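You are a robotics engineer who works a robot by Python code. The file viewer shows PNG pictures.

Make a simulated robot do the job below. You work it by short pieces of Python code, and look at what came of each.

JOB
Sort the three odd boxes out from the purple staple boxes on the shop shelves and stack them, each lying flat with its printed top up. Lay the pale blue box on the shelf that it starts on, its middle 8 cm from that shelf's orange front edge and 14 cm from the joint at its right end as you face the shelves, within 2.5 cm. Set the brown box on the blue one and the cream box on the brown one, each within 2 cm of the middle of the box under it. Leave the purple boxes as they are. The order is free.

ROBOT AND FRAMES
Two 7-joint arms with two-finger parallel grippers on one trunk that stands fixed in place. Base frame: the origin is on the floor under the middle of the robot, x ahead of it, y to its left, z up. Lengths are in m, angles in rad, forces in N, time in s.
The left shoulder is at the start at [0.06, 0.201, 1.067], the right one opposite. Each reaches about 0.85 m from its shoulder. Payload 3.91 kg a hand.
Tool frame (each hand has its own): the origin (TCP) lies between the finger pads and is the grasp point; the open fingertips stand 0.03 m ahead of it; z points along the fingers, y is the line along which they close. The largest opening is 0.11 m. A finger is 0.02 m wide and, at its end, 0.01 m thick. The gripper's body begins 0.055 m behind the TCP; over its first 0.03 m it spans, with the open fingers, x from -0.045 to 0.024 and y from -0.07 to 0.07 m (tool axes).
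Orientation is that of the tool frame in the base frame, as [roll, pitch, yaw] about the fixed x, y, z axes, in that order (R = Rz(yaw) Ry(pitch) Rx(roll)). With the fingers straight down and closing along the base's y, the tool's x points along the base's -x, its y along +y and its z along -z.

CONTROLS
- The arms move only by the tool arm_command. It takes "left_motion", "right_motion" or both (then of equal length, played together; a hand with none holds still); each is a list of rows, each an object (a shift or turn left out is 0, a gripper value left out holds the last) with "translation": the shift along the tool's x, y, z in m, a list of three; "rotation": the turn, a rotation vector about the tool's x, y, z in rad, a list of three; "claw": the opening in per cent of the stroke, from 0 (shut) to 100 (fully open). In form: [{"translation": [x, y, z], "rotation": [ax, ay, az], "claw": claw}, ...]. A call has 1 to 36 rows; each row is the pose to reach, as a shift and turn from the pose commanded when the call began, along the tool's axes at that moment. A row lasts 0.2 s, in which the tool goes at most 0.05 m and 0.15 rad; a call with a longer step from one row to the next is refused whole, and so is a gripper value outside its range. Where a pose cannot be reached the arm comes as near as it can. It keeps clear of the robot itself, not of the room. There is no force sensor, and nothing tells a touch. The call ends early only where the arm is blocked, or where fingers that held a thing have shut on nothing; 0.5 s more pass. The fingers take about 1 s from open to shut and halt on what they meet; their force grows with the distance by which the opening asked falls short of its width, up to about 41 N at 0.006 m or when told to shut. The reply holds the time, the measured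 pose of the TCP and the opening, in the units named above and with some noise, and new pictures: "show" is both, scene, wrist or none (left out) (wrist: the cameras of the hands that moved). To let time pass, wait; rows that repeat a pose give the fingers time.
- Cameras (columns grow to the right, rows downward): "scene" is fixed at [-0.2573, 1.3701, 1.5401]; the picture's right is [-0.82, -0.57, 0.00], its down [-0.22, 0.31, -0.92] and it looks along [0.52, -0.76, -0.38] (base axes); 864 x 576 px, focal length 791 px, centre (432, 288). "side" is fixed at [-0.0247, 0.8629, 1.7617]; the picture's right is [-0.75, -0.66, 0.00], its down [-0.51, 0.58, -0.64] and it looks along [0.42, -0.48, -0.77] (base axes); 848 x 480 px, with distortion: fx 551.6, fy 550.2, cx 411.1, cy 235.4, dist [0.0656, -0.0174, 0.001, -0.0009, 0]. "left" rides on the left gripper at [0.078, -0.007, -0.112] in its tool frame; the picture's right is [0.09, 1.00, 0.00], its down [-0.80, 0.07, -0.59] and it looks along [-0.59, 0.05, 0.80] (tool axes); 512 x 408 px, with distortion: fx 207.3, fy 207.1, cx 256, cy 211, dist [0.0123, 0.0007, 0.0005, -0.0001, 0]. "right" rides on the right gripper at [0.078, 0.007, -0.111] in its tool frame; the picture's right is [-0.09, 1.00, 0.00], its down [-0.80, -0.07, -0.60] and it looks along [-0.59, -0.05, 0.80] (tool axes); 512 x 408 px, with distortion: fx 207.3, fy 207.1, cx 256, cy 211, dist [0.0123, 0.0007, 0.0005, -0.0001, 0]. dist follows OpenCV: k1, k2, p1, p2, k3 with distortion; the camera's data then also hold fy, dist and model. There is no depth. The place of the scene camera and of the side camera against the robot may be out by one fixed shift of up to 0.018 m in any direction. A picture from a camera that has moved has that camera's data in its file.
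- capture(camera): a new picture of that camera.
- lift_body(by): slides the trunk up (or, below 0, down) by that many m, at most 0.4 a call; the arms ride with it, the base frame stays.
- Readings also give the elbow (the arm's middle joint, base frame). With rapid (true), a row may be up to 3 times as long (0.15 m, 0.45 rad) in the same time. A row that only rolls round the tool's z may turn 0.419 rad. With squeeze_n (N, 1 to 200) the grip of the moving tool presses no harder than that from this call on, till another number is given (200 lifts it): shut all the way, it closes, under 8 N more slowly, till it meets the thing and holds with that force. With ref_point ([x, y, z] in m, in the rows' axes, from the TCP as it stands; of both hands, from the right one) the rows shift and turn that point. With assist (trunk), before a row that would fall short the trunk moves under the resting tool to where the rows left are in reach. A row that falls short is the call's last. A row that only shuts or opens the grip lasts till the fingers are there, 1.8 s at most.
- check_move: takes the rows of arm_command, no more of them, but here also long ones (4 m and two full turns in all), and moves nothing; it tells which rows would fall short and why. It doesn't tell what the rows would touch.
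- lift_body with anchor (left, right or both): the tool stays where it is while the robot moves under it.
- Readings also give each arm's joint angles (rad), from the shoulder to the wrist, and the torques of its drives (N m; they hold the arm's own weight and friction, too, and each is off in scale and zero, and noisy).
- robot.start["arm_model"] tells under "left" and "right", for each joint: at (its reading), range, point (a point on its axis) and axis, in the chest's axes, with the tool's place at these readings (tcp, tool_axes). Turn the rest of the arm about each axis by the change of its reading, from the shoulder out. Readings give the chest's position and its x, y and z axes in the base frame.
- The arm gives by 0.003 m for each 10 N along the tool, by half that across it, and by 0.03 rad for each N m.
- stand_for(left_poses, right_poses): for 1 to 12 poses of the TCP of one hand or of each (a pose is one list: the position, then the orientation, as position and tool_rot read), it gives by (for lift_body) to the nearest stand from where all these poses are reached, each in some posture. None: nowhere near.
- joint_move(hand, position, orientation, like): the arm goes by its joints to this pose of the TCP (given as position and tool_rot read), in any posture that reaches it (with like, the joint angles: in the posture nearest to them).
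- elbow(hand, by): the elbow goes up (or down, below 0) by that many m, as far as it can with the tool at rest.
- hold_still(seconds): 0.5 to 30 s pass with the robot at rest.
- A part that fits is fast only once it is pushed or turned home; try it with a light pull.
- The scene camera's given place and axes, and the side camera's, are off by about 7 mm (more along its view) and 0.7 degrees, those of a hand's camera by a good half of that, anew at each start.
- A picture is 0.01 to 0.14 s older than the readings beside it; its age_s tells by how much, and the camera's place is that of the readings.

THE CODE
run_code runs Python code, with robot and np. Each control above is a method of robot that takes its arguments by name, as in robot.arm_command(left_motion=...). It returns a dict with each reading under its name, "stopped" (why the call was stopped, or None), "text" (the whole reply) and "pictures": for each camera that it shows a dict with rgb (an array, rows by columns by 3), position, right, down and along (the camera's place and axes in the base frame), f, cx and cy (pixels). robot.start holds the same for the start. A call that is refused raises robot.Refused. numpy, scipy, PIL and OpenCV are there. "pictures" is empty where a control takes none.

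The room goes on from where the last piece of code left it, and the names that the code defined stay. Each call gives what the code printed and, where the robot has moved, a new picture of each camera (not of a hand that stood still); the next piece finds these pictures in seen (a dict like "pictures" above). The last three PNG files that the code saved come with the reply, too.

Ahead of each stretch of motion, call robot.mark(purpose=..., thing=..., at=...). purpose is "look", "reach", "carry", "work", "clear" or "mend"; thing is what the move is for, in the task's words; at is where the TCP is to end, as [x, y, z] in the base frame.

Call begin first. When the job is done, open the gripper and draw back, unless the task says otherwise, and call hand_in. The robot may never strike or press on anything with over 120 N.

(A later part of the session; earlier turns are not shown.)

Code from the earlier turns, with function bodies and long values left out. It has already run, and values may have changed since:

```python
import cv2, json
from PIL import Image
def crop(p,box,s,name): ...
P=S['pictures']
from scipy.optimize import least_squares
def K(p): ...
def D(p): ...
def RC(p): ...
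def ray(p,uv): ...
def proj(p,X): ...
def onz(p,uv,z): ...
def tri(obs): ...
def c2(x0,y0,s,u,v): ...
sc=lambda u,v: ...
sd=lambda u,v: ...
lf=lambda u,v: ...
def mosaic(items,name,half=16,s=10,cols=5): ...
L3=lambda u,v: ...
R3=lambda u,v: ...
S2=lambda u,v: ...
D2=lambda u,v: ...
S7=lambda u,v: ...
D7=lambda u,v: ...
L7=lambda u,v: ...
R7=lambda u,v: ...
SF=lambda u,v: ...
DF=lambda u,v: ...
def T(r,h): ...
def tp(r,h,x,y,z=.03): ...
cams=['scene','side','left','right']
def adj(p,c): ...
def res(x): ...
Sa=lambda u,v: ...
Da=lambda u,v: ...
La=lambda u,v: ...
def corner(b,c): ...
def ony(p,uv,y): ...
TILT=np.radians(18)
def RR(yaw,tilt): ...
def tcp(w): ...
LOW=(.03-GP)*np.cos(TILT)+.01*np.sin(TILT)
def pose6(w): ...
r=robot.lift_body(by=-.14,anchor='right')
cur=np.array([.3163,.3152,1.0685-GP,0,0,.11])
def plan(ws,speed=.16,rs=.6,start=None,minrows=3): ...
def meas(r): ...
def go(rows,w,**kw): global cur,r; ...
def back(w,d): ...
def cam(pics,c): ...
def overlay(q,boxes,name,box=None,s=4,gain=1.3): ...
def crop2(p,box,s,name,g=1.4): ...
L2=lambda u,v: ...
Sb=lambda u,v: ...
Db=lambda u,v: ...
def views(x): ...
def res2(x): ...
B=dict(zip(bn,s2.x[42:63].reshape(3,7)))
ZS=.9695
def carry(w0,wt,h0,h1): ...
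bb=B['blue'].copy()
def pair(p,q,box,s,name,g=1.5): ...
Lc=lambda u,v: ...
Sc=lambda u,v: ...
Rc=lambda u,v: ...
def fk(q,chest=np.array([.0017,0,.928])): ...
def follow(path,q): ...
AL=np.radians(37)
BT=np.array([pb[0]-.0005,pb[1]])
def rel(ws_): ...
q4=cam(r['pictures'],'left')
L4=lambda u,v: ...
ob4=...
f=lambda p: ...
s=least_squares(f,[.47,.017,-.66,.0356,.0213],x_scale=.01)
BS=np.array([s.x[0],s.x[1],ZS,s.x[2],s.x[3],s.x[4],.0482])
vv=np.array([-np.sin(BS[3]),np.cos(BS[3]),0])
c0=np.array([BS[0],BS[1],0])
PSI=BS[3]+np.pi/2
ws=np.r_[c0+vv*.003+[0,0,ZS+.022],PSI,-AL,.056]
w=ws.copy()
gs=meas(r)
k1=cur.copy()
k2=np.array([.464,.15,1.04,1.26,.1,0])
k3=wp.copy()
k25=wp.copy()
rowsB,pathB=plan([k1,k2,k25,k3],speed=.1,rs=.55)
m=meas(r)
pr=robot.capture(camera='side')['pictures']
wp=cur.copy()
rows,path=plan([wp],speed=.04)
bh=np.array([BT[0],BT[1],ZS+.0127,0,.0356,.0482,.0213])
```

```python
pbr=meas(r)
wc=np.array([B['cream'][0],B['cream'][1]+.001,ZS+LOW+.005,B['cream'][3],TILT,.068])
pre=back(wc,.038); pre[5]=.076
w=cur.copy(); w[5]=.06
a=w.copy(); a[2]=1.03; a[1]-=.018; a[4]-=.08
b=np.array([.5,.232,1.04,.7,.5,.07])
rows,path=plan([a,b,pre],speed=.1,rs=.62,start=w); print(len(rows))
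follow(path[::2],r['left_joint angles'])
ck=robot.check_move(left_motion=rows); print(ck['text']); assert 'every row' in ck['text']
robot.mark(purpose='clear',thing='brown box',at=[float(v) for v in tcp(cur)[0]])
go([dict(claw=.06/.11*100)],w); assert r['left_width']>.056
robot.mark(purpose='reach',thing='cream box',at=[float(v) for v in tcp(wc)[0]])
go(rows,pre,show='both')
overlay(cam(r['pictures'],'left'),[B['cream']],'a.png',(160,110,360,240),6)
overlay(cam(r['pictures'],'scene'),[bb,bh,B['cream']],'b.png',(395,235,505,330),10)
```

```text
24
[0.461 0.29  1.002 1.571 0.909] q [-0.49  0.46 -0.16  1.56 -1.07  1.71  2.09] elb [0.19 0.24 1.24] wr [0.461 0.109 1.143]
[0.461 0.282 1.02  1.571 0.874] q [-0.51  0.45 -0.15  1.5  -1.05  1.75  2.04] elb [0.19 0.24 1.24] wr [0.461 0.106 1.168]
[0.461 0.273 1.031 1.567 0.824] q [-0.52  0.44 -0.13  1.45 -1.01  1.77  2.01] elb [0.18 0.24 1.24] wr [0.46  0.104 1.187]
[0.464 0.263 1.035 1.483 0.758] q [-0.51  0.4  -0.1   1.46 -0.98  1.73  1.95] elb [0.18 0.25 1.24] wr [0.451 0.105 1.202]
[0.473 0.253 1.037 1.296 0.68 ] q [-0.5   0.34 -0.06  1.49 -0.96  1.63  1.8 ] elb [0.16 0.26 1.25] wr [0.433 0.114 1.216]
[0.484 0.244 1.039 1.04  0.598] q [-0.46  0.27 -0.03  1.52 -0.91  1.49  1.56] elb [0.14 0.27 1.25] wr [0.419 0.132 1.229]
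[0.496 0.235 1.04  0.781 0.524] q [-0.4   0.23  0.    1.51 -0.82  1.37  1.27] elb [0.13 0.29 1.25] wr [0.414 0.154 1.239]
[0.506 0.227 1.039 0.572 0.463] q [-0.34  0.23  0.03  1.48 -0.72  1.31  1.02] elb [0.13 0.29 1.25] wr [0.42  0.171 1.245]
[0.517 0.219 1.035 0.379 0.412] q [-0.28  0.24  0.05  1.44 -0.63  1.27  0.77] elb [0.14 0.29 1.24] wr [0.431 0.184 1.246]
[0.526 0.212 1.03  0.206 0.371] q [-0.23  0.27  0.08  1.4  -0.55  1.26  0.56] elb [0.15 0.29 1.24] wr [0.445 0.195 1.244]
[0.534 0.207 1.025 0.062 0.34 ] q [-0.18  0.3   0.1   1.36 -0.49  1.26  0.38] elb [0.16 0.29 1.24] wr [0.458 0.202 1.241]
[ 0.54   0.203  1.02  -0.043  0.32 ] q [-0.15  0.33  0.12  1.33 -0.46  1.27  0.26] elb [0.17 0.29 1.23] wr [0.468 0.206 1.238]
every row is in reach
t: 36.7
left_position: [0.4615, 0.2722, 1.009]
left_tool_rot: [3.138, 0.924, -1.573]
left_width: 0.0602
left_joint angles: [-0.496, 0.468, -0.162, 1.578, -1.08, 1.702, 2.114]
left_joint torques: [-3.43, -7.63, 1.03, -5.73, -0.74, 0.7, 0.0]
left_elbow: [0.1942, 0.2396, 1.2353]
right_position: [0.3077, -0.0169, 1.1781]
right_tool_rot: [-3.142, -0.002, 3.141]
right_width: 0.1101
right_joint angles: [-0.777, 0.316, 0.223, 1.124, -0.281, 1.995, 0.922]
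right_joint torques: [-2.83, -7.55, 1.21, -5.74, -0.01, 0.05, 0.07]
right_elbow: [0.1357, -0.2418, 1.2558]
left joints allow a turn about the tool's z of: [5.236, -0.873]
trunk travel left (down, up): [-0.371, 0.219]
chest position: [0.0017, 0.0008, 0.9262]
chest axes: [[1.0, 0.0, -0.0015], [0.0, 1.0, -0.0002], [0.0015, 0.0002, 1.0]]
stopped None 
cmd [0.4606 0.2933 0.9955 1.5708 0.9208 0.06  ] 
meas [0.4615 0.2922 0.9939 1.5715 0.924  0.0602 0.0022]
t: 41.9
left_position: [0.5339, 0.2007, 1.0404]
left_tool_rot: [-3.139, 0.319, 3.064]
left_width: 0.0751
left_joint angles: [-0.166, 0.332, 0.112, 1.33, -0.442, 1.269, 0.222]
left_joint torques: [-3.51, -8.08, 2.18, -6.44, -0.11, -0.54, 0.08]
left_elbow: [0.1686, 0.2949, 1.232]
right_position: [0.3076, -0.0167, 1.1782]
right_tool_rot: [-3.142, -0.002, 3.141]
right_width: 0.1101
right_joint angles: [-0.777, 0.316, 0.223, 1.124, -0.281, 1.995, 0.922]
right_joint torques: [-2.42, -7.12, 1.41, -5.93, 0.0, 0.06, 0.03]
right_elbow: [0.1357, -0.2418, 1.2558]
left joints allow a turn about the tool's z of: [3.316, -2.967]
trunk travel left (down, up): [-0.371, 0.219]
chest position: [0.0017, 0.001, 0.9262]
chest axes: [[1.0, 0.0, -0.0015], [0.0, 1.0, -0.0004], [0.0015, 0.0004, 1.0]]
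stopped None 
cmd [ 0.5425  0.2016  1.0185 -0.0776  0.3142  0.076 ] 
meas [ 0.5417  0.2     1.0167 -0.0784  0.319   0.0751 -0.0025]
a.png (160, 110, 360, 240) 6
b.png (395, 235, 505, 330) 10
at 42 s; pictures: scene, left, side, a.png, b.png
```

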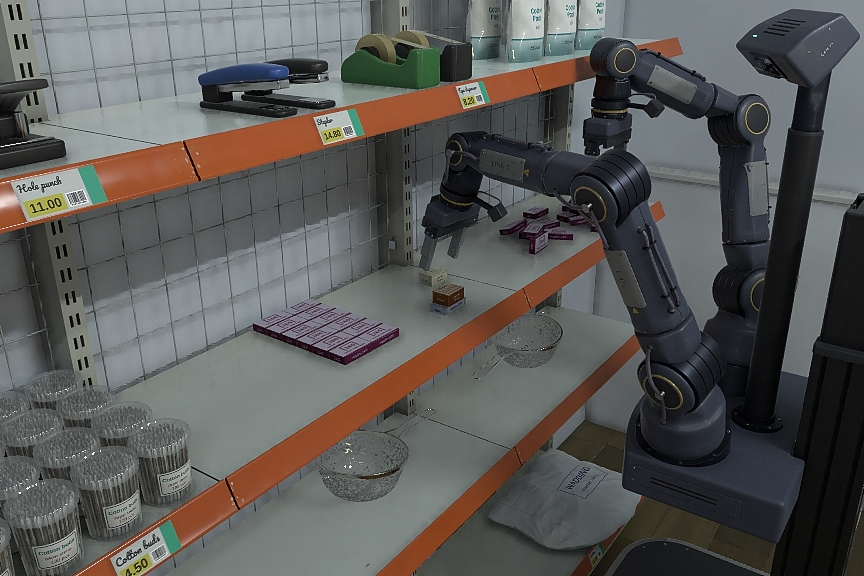

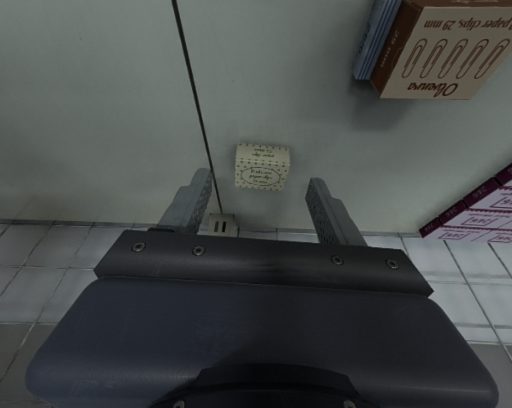

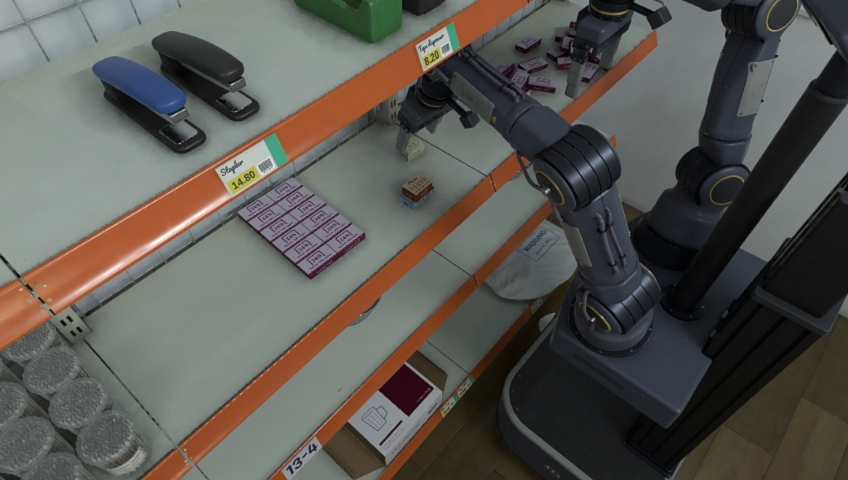

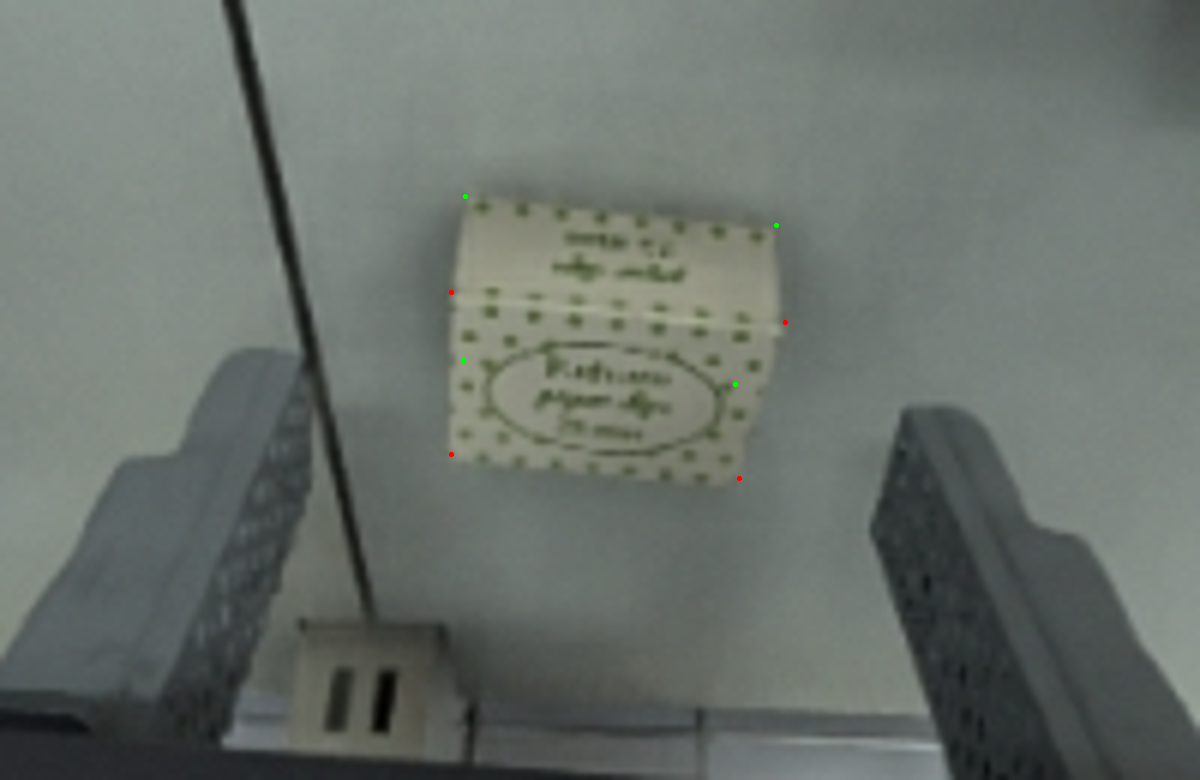

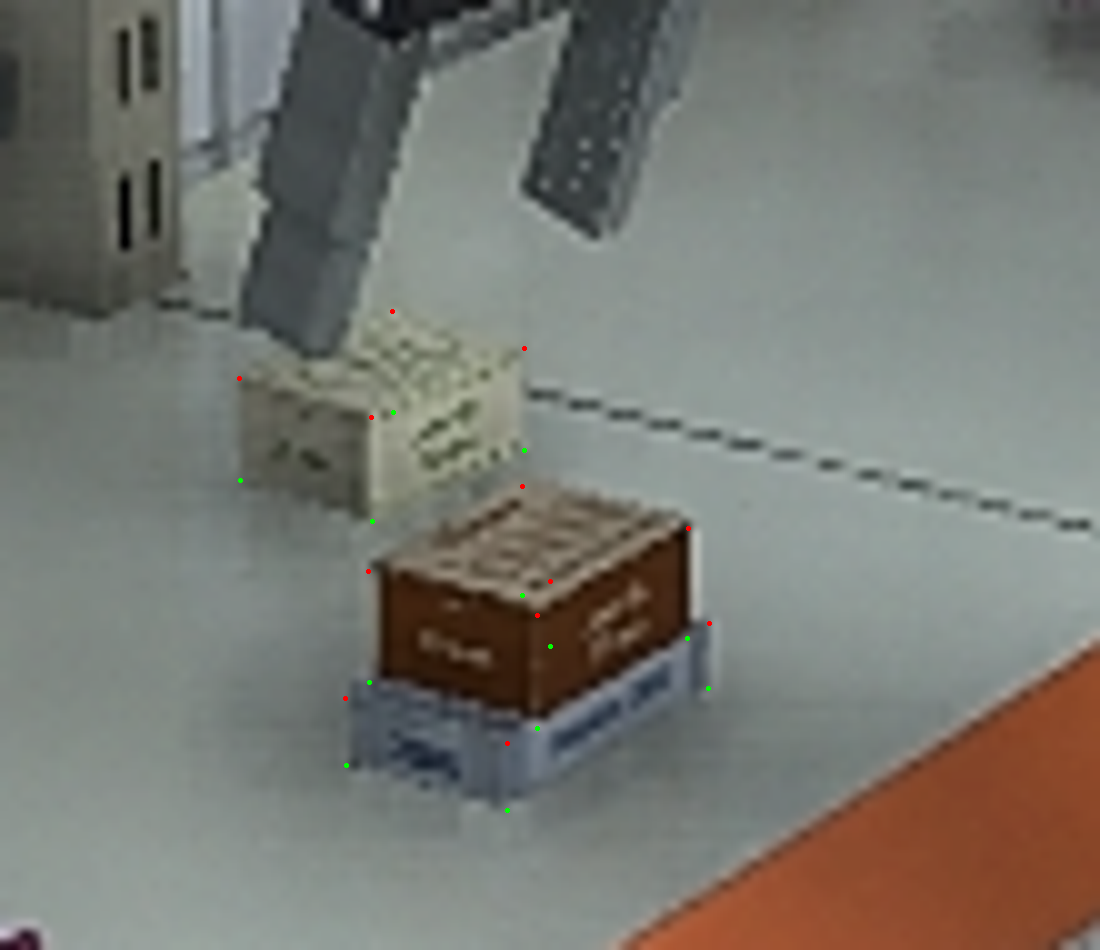

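```python
wc=np.array([B['cream'][0]+.0005,B['cream'][1]+.001,ZS+LOW+.007,B['cream'][3],TILT,.066])
rows,path=plan([wc],speed=.055)
rows.append(dict(rows[-1],claw=0.))
w=wc.copy(); w[5]=0
go(rows,w,show='both',squeeze_n=14)
overlay(cam(r['pictures'],'left'),[B['cream']],'a.png',(160,110,360,240),6)
```

```text
t: 45.3
left_position: [0.5457, 0.1999, 1.0081]
left_tool_rot: [-3.14, 0.312, 3.068]
left_width: 0.0461
left_joint angles: [-0.145, 0.377, 0.098, 1.368, -0.445, 1.185, 0.225]
left_joint torques: [-3.3, -8.74, 2.14, -6.71, 0.07, -0.49, 0.01]
left_elbow: [0.1863, 0.2938, 1.2269]
right_position: [0.3076, -0.0167, 1.1782]
right_tool_rot: [-3.142, -0.002, 3.141]
right_width: 0.1101
right_joint angles: [-0.777, 0.316, 0.223, 1.124, -0.281, 1.995, 0.922]
right_joint torques: [-2.19, -7.32, 1.38, -5.67, 0.01, 0.07, 0.03]
right_elbow: [0.1357, -0.2418, 1.2558]
left joints allow a turn about the tool's z of: [3.491, -2.967]
trunk travel left (down, up): [-0.371, 0.219]
chest position: [0.0018, 0.001, 0.9262]
chest axes: [[1.0, 0.0, -0.0016], [0.0, 1.0, -0.0004], [0.0016, 0.0004, 1.0]]
stopped None 
cmd [ 0.5547  0.2007  0.9843 -0.0776  0.3142  0.    ] 
meas [ 0.5534  0.1993  0.9843 -0.0741  0.312   0.0461 -0.0015]
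a.png (160, 110, 360, 240) 6
at 45 s; pictures: scene, left, side, a.png
```

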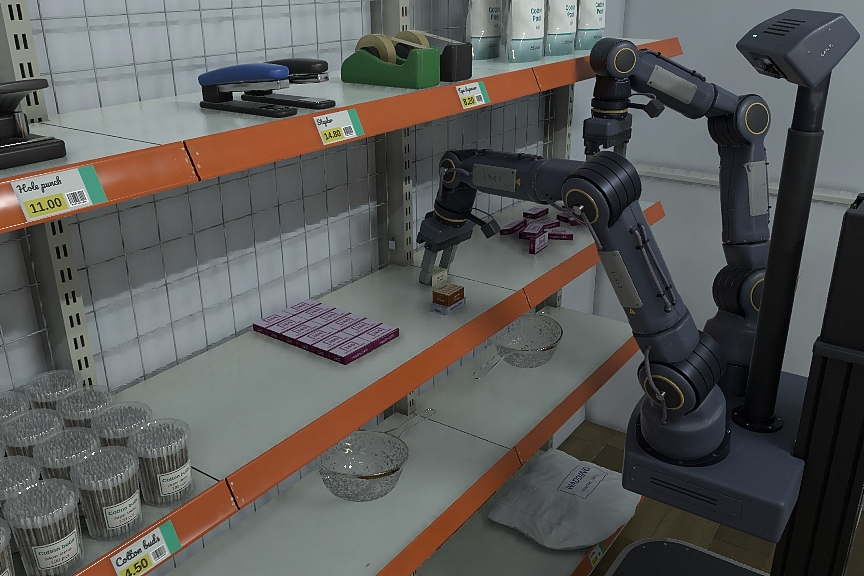

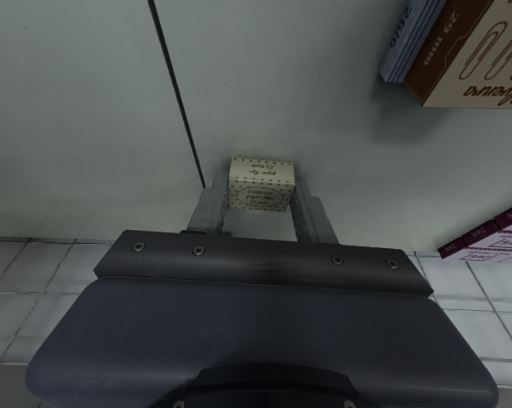

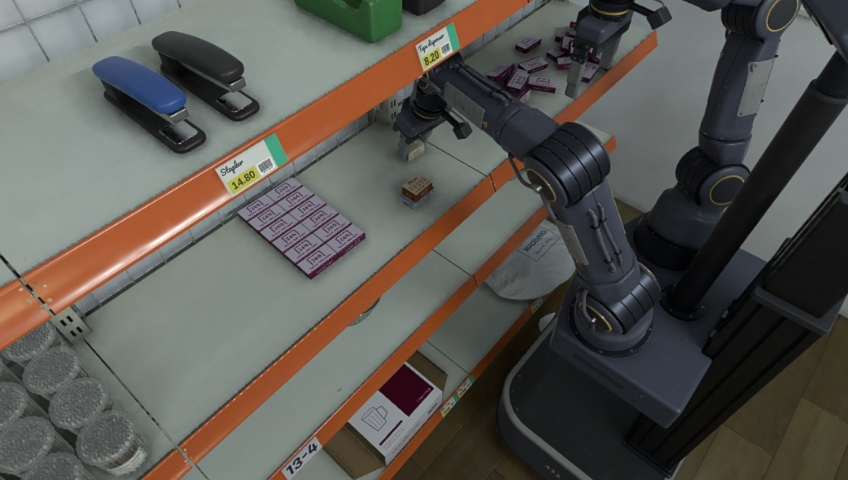

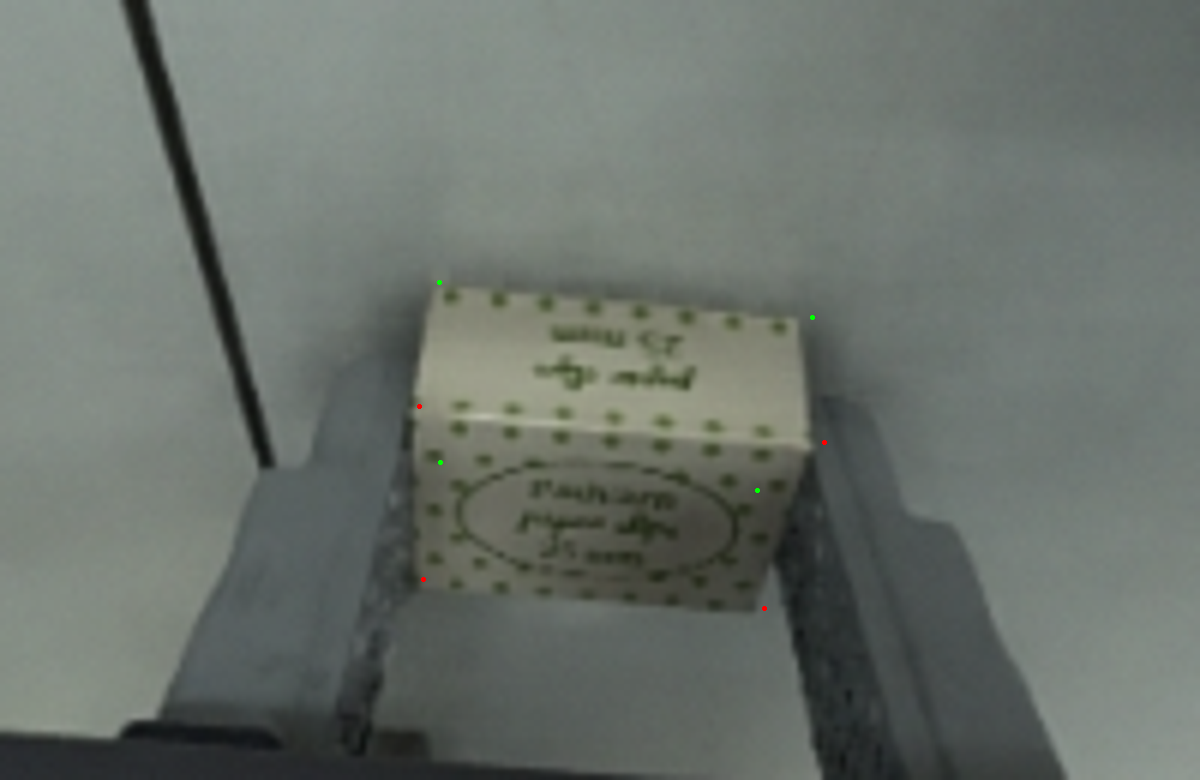

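```python
gc=meas(r)
wt=np.array([.4603,.289,gc[2]+.0127+.0215+.0004,0,TILT,0])
a=cur.copy(); a[:3]+=[-.008,.006,.042]
b=np.array([.508,.244,1.046,-.04,TILT,0])
c_=wt.copy(); c_[:3]+=[.002,-.002,.02]
d_=wt.copy(); d_[2]+=.008
rows,path=plan([a,b,c_,d_],speed=.1)
rows+=[dict(x,claw=0.) for x in rel([wt+[0,0,.003,0,0,0],wt])]
robot.mark(purpose='carry',thing='cream box',at=[float(v) for v in tcp(wt)[0]])
go(rows,wt,show='both')
bc=np.array([BT[0],BT[1],ZS+.0342,0,.033,.046,.0212])
overlay(cam(r['pictures'],'left'),[bb,bh,bc],'a.png',(160,100,360,240),6)
overlay(cam(r['pictures'],'scene'),[bb,bh,bc],'b.png',(395,235,505,330),10)
```

```text
t: 48.4
left_position: [0.4514, 0.2877, 1.0436]
left_tool_rot: [3.14, 0.314, 3.139]
left_width: 0.0461
left_joint angles: [-0.047, 0.047, 0.037, 1.573, -0.382, 1.237, 0.099]
left_joint torques: [-1.66, -4.63, 1.43, -5.11, 0.16, -0.53, 0.01]
left_elbow: [0.0769, 0.3145, 1.246]
right_position: [0.3073, -0.0166, 1.1783]
right_tool_rot: [-3.142, -0.002, 3.141]
right_width: 0.1101
right_joint angles: [-0.775, 0.318, 0.223, 1.124, -0.281, 1.995, 0.92]
right_joint torques: [-1.93, -6.99, 1.14, -5.71, 0.0, 0.0, -0.01]
right_elbow: [0.1357, -0.2418, 1.2558]
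left joints allow a turn about the tool's z of: [2.967, -2.793]
trunk travel left (down, up): [-0.371, 0.219]
chest position: [0.0009, 0.001, 0.9271]
chest axes: [[1.0, 0.0001, -0.0009], [-0.0001, 1.0, -0.0005], [0.0009, 0.0005, 1.0]]
stopped None 
cmd [0.4603 0.289  1.0189 0.     0.3142 0.    ] 
meas [ 0.4591  0.2877  1.0198 -0.0021  0.314   0.0461  0.0015]
a.png (160, 100, 360, 240) 6
b.png (395, 235, 505, 330) 10
at 48 s; pictures: scene, left, side, a.png, b.png
```

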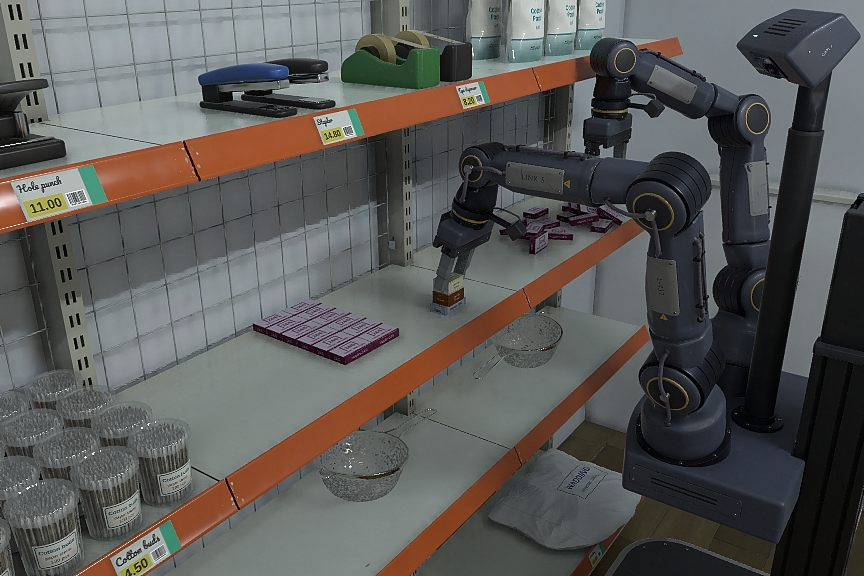

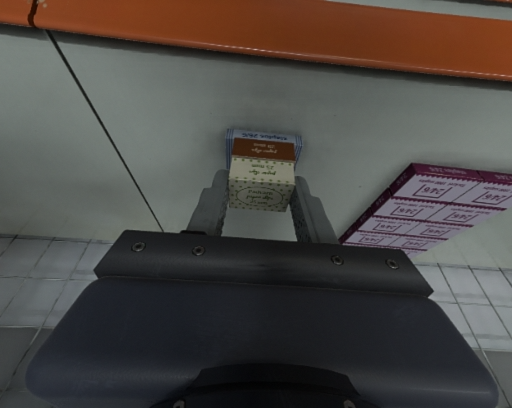

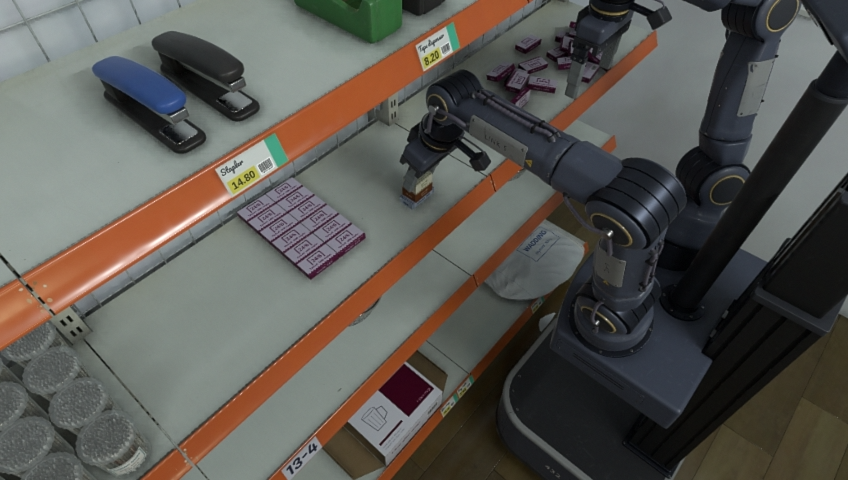

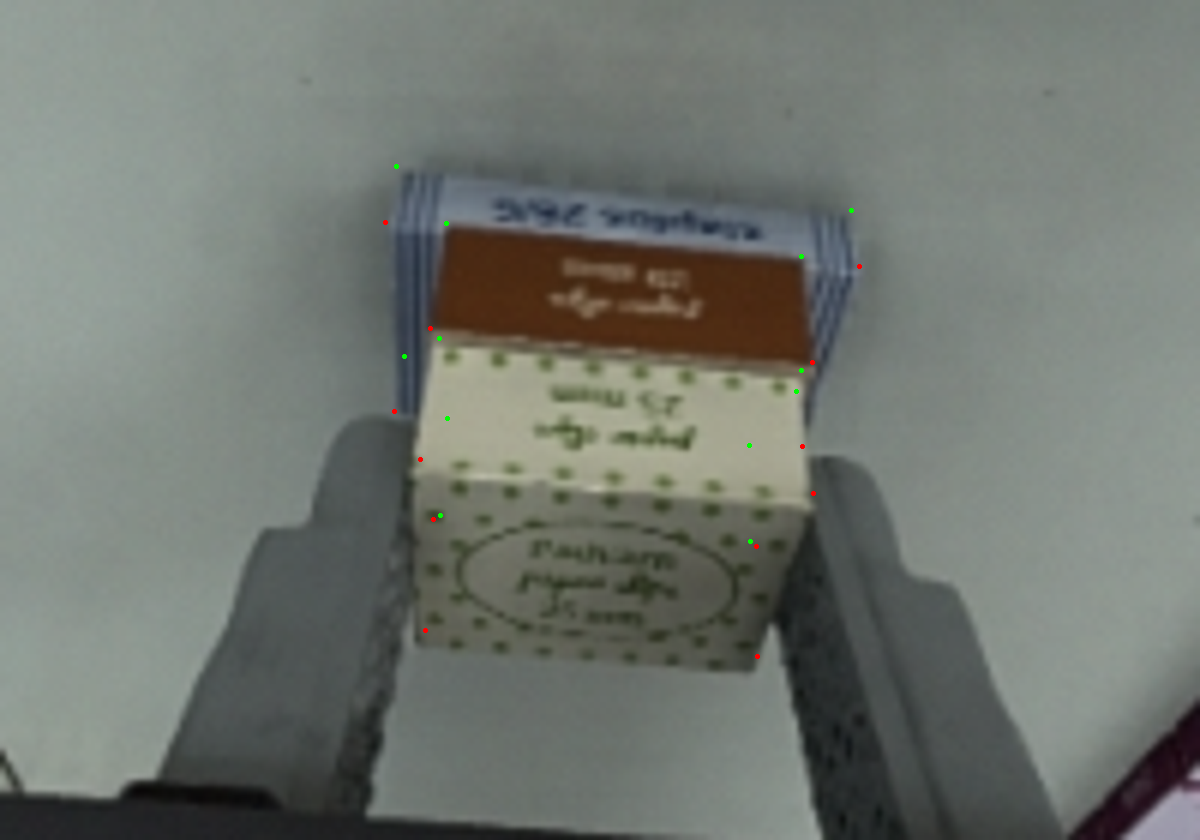

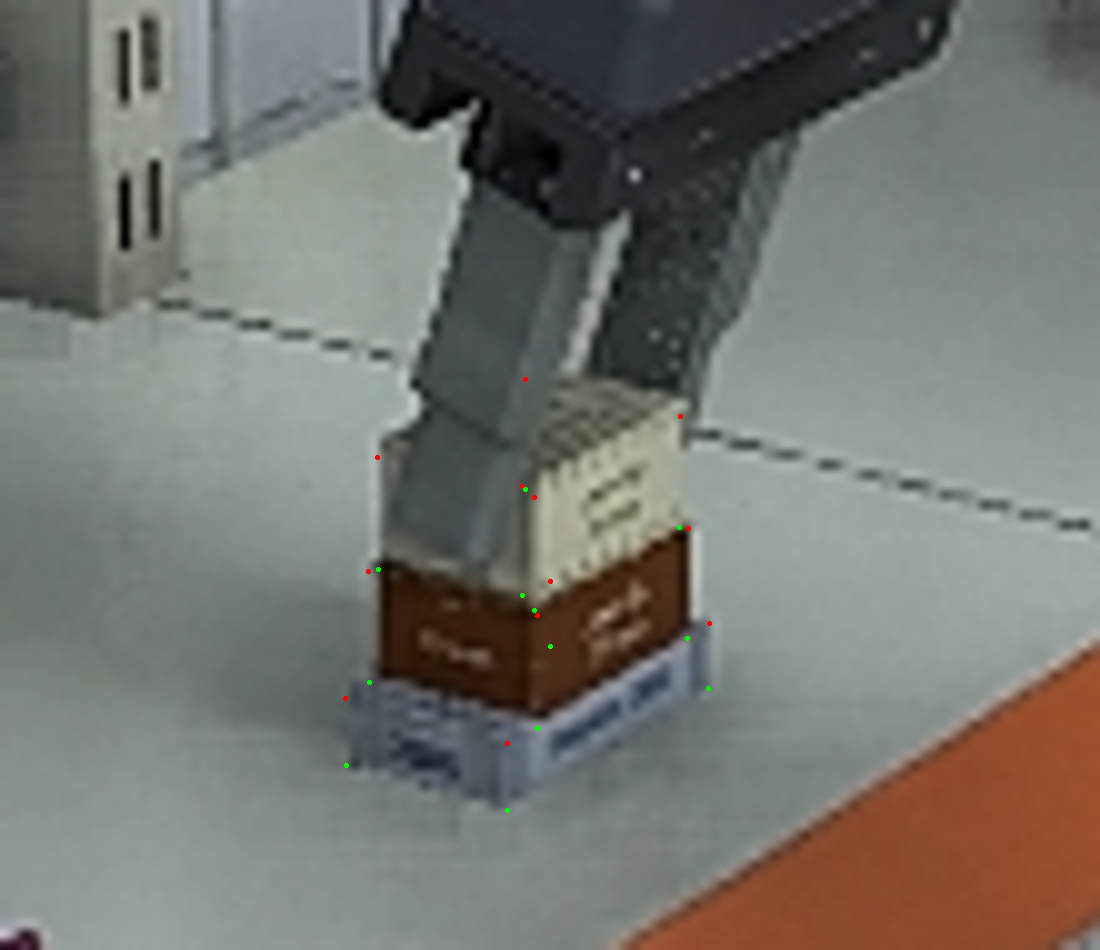

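```python
we=np.array([.32,.295,1.062,0,TILT*.8,.11])
robot.mark(purpose='clear',thing='cream box',at=[float(v) for v in tcp(we)[0]])
w=cur.copy(); w[5]=.085
go([dict(claw=.085/.11*100)],w); assert r['left_width']>.08
a=cur.copy(); a[:3]+=[-.035,0,.026]; a[5]=.1
rows,path=plan([a,we],speed=.13)
go(rows,we,show='both')
F={c:robot.capture(camera=c)['pictures'][c] for c in cams}
overlay(cam(F,'scene'),[bb,bh,bc],'a.png',(410,255,540,330),10)
overlay(cam(F,'side'),[bb,bh,bc],'b.png',(385,150,505,225),10)
ds=[np.clip(abs(cv2.GaussianBlur(F[c]['rgb'],(3,3),0).astype(int)-cv2.GaussianBlur(P[c]['rgb'],(3,3),0))*4,0,255).astype(np.uint8) for c in ('scene','side','right')]
M=Image.new('RGB',(864+512,576+480)); M.paste(Image.fromarray(ds[0]),(0,0)); M.paste(Image.fromarray(ds[1]),(0,576)); M.paste(Image.fromarray(ds[2]),(864,0)); M.paste(Image.fromarray(F['right']['rgb']),(864,576)); M.save('c.png')
```

```text
t: 49.4
left_position: [0.4524, 0.2867, 1.0413]
left_tool_rot: [-3.141, 0.314, 3.139]
left_width: 0.0854
left_joint angles: [-0.045, 0.049, 0.035, 1.578, -0.38, 1.232, 0.099]
left_joint torques: [-2.13, -5.56, 2.05, -6.44, 0.05, -0.51, 0.05]
left_elbow: [0.0769, 0.3145, 1.246]
right_position: [0.3086, -0.0161, 1.1778]
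right_tool_rot: [-3.14, -0.002, 3.141]
right_width: 0.1101
right_joint angles: [-0.775, 0.318, 0.223, 1.124, -0.281, 1.995, 0.92]
right_joint torques: [-2.4, -7.67, 1.28, -5.73, 0.02, 0.05, 0.05]
right_elbow: [0.1357, -0.2418, 1.2558]
left joints allow a turn about the tool's z of: [2.967, -2.793]
trunk travel left (down, up): [-0.371, 0.219]
chest position: [0.0012, 0.001, 0.9269]
chest axes: [[1.0, 0.0, -0.0012], [0.0, 1.0, -0.0006], [0.0012, 0.0006, 1.0]]
stopped None 
cmd [0.4603 0.289  1.0189 0.     0.3142 0.085 ] 
meas [ 0.4601  0.2867  1.0175 -0.0028  0.314   0.0854 -0.0006]
t: 51.6
left_position: [0.311, 0.2944, 1.0855]
left_tool_rot: [-3.14, 0.255, 3.141]
left_width: 0.1101
left_joint angles: [-0.072, -0.319, 0.066, 1.742, -0.349, 1.503, 0.077]
left_joint torques: [-0.3, -0.94, 1.79, -6.82, 0.07, -0.36, 0.04]
left_elbow: [-0.047, 0.3171, 1.2279]
right_position: [0.3083, -0.0161, 1.1779]
right_tool_rot: [-3.14, -0.002, 3.141]
right_width: 0.1101
right_joint angles: [-0.775, 0.318, 0.223, 1.124, -0.281, 1.995, 0.92]
right_joint torques: [-2.3, -7.24, 1.56, -5.77, -0.02, 0.04, 0.03]
right_elbow: [0.1357, -0.2418, 1.2558]
left joints allow a turn about the tool's z of: [3.316, -4.363]
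trunk travel left (down, up): [-0.371, 0.219]
chest position: [0.0008, 0.0011, 0.9269]
chest axes: [[1.0, 0.0, -0.0008], [0.0, 1.0, -0.0006], [0.0008, 0.0006, 1.0]]
stopped None 
cmd [0.32   0.295  1.062  0.     0.2513 0.11  ] 
meas [ 0.3173  0.2944  1.0613 -0.001   0.255   0.1101 -0.0015]
a.png (410, 255, 540, 330) 10
b.png (385, 150, 505, 225) 10
at 52 s; pictures: scene, left, side, a.png, b.png, c.png
```

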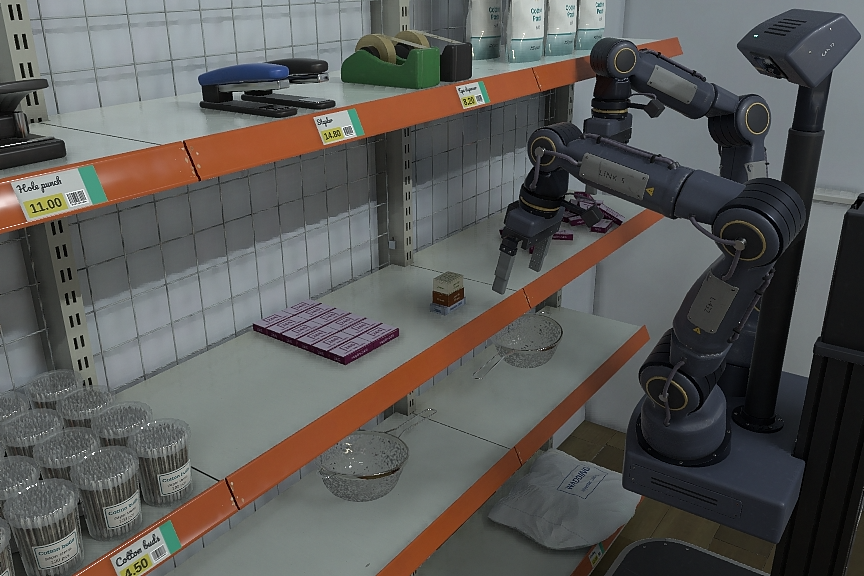

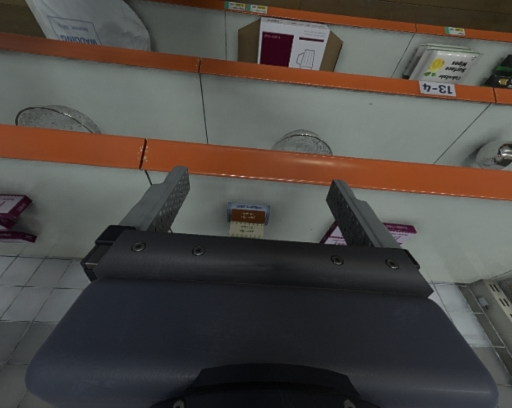

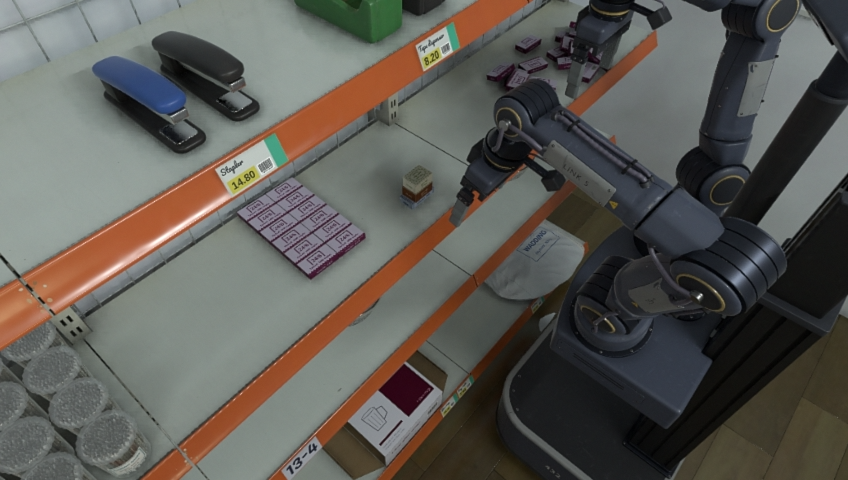

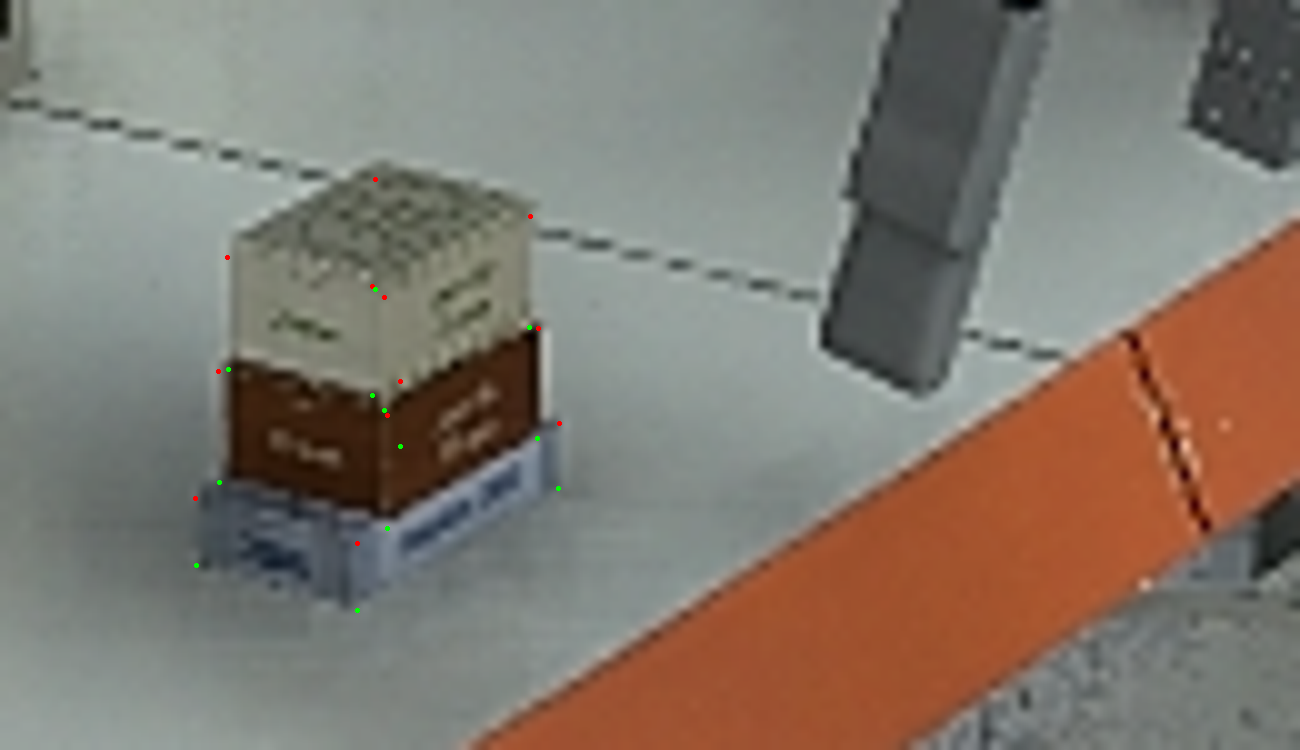

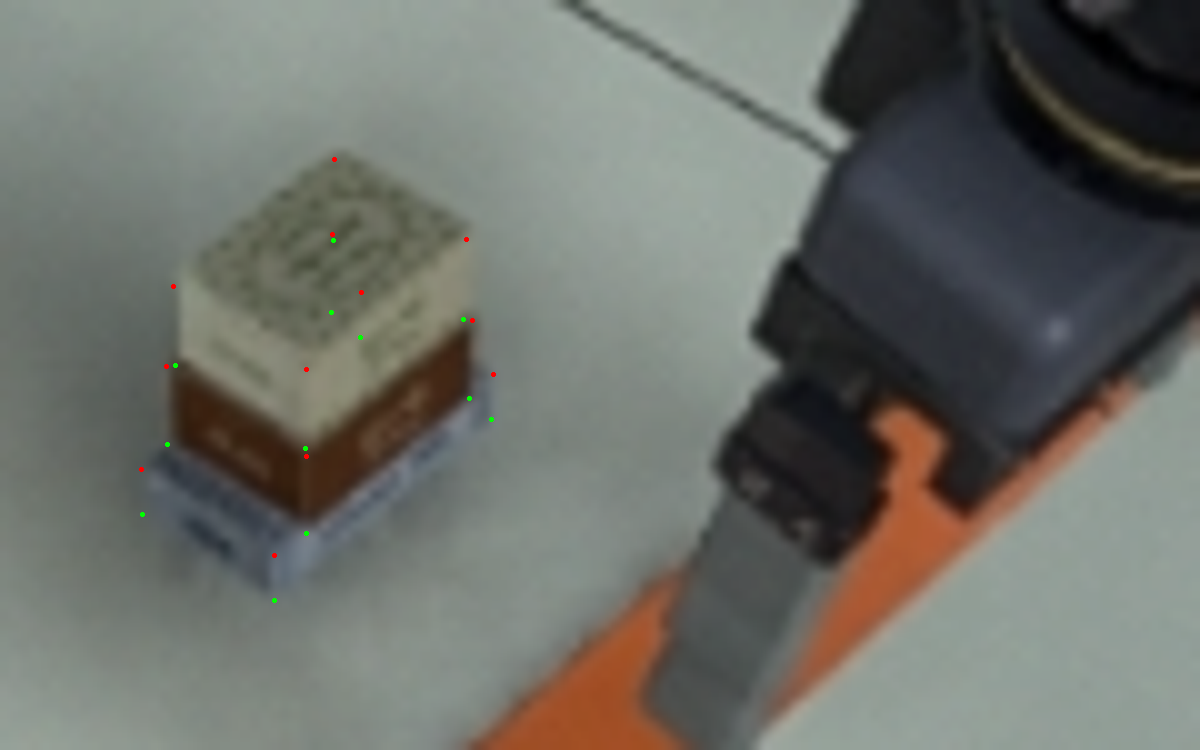

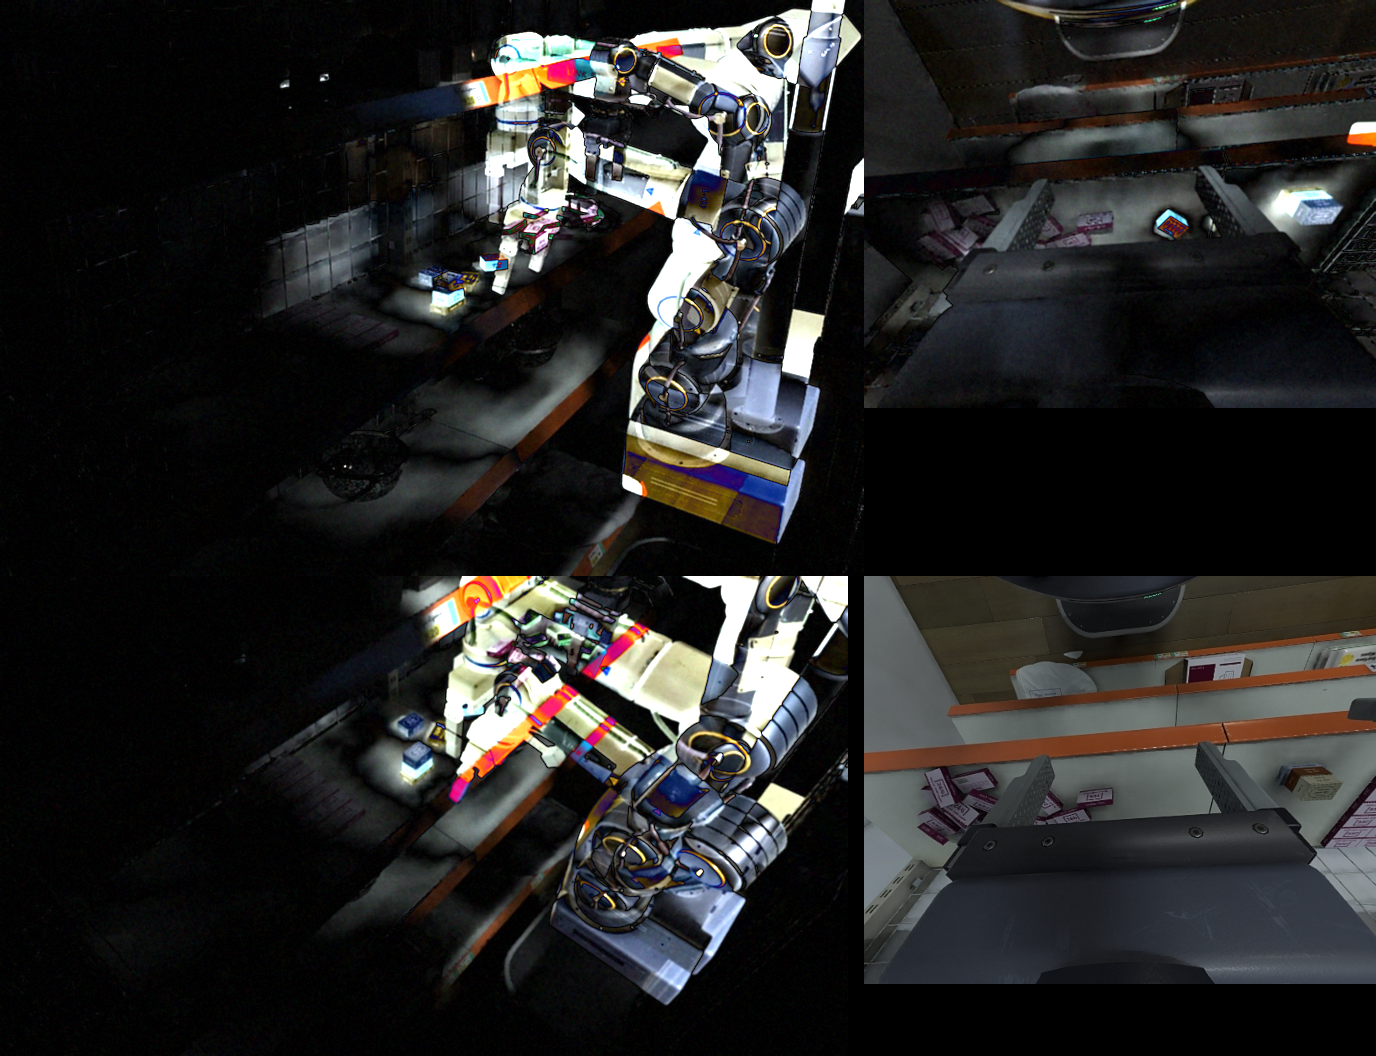

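Request:
hand_in()

```text
Handed in.
```

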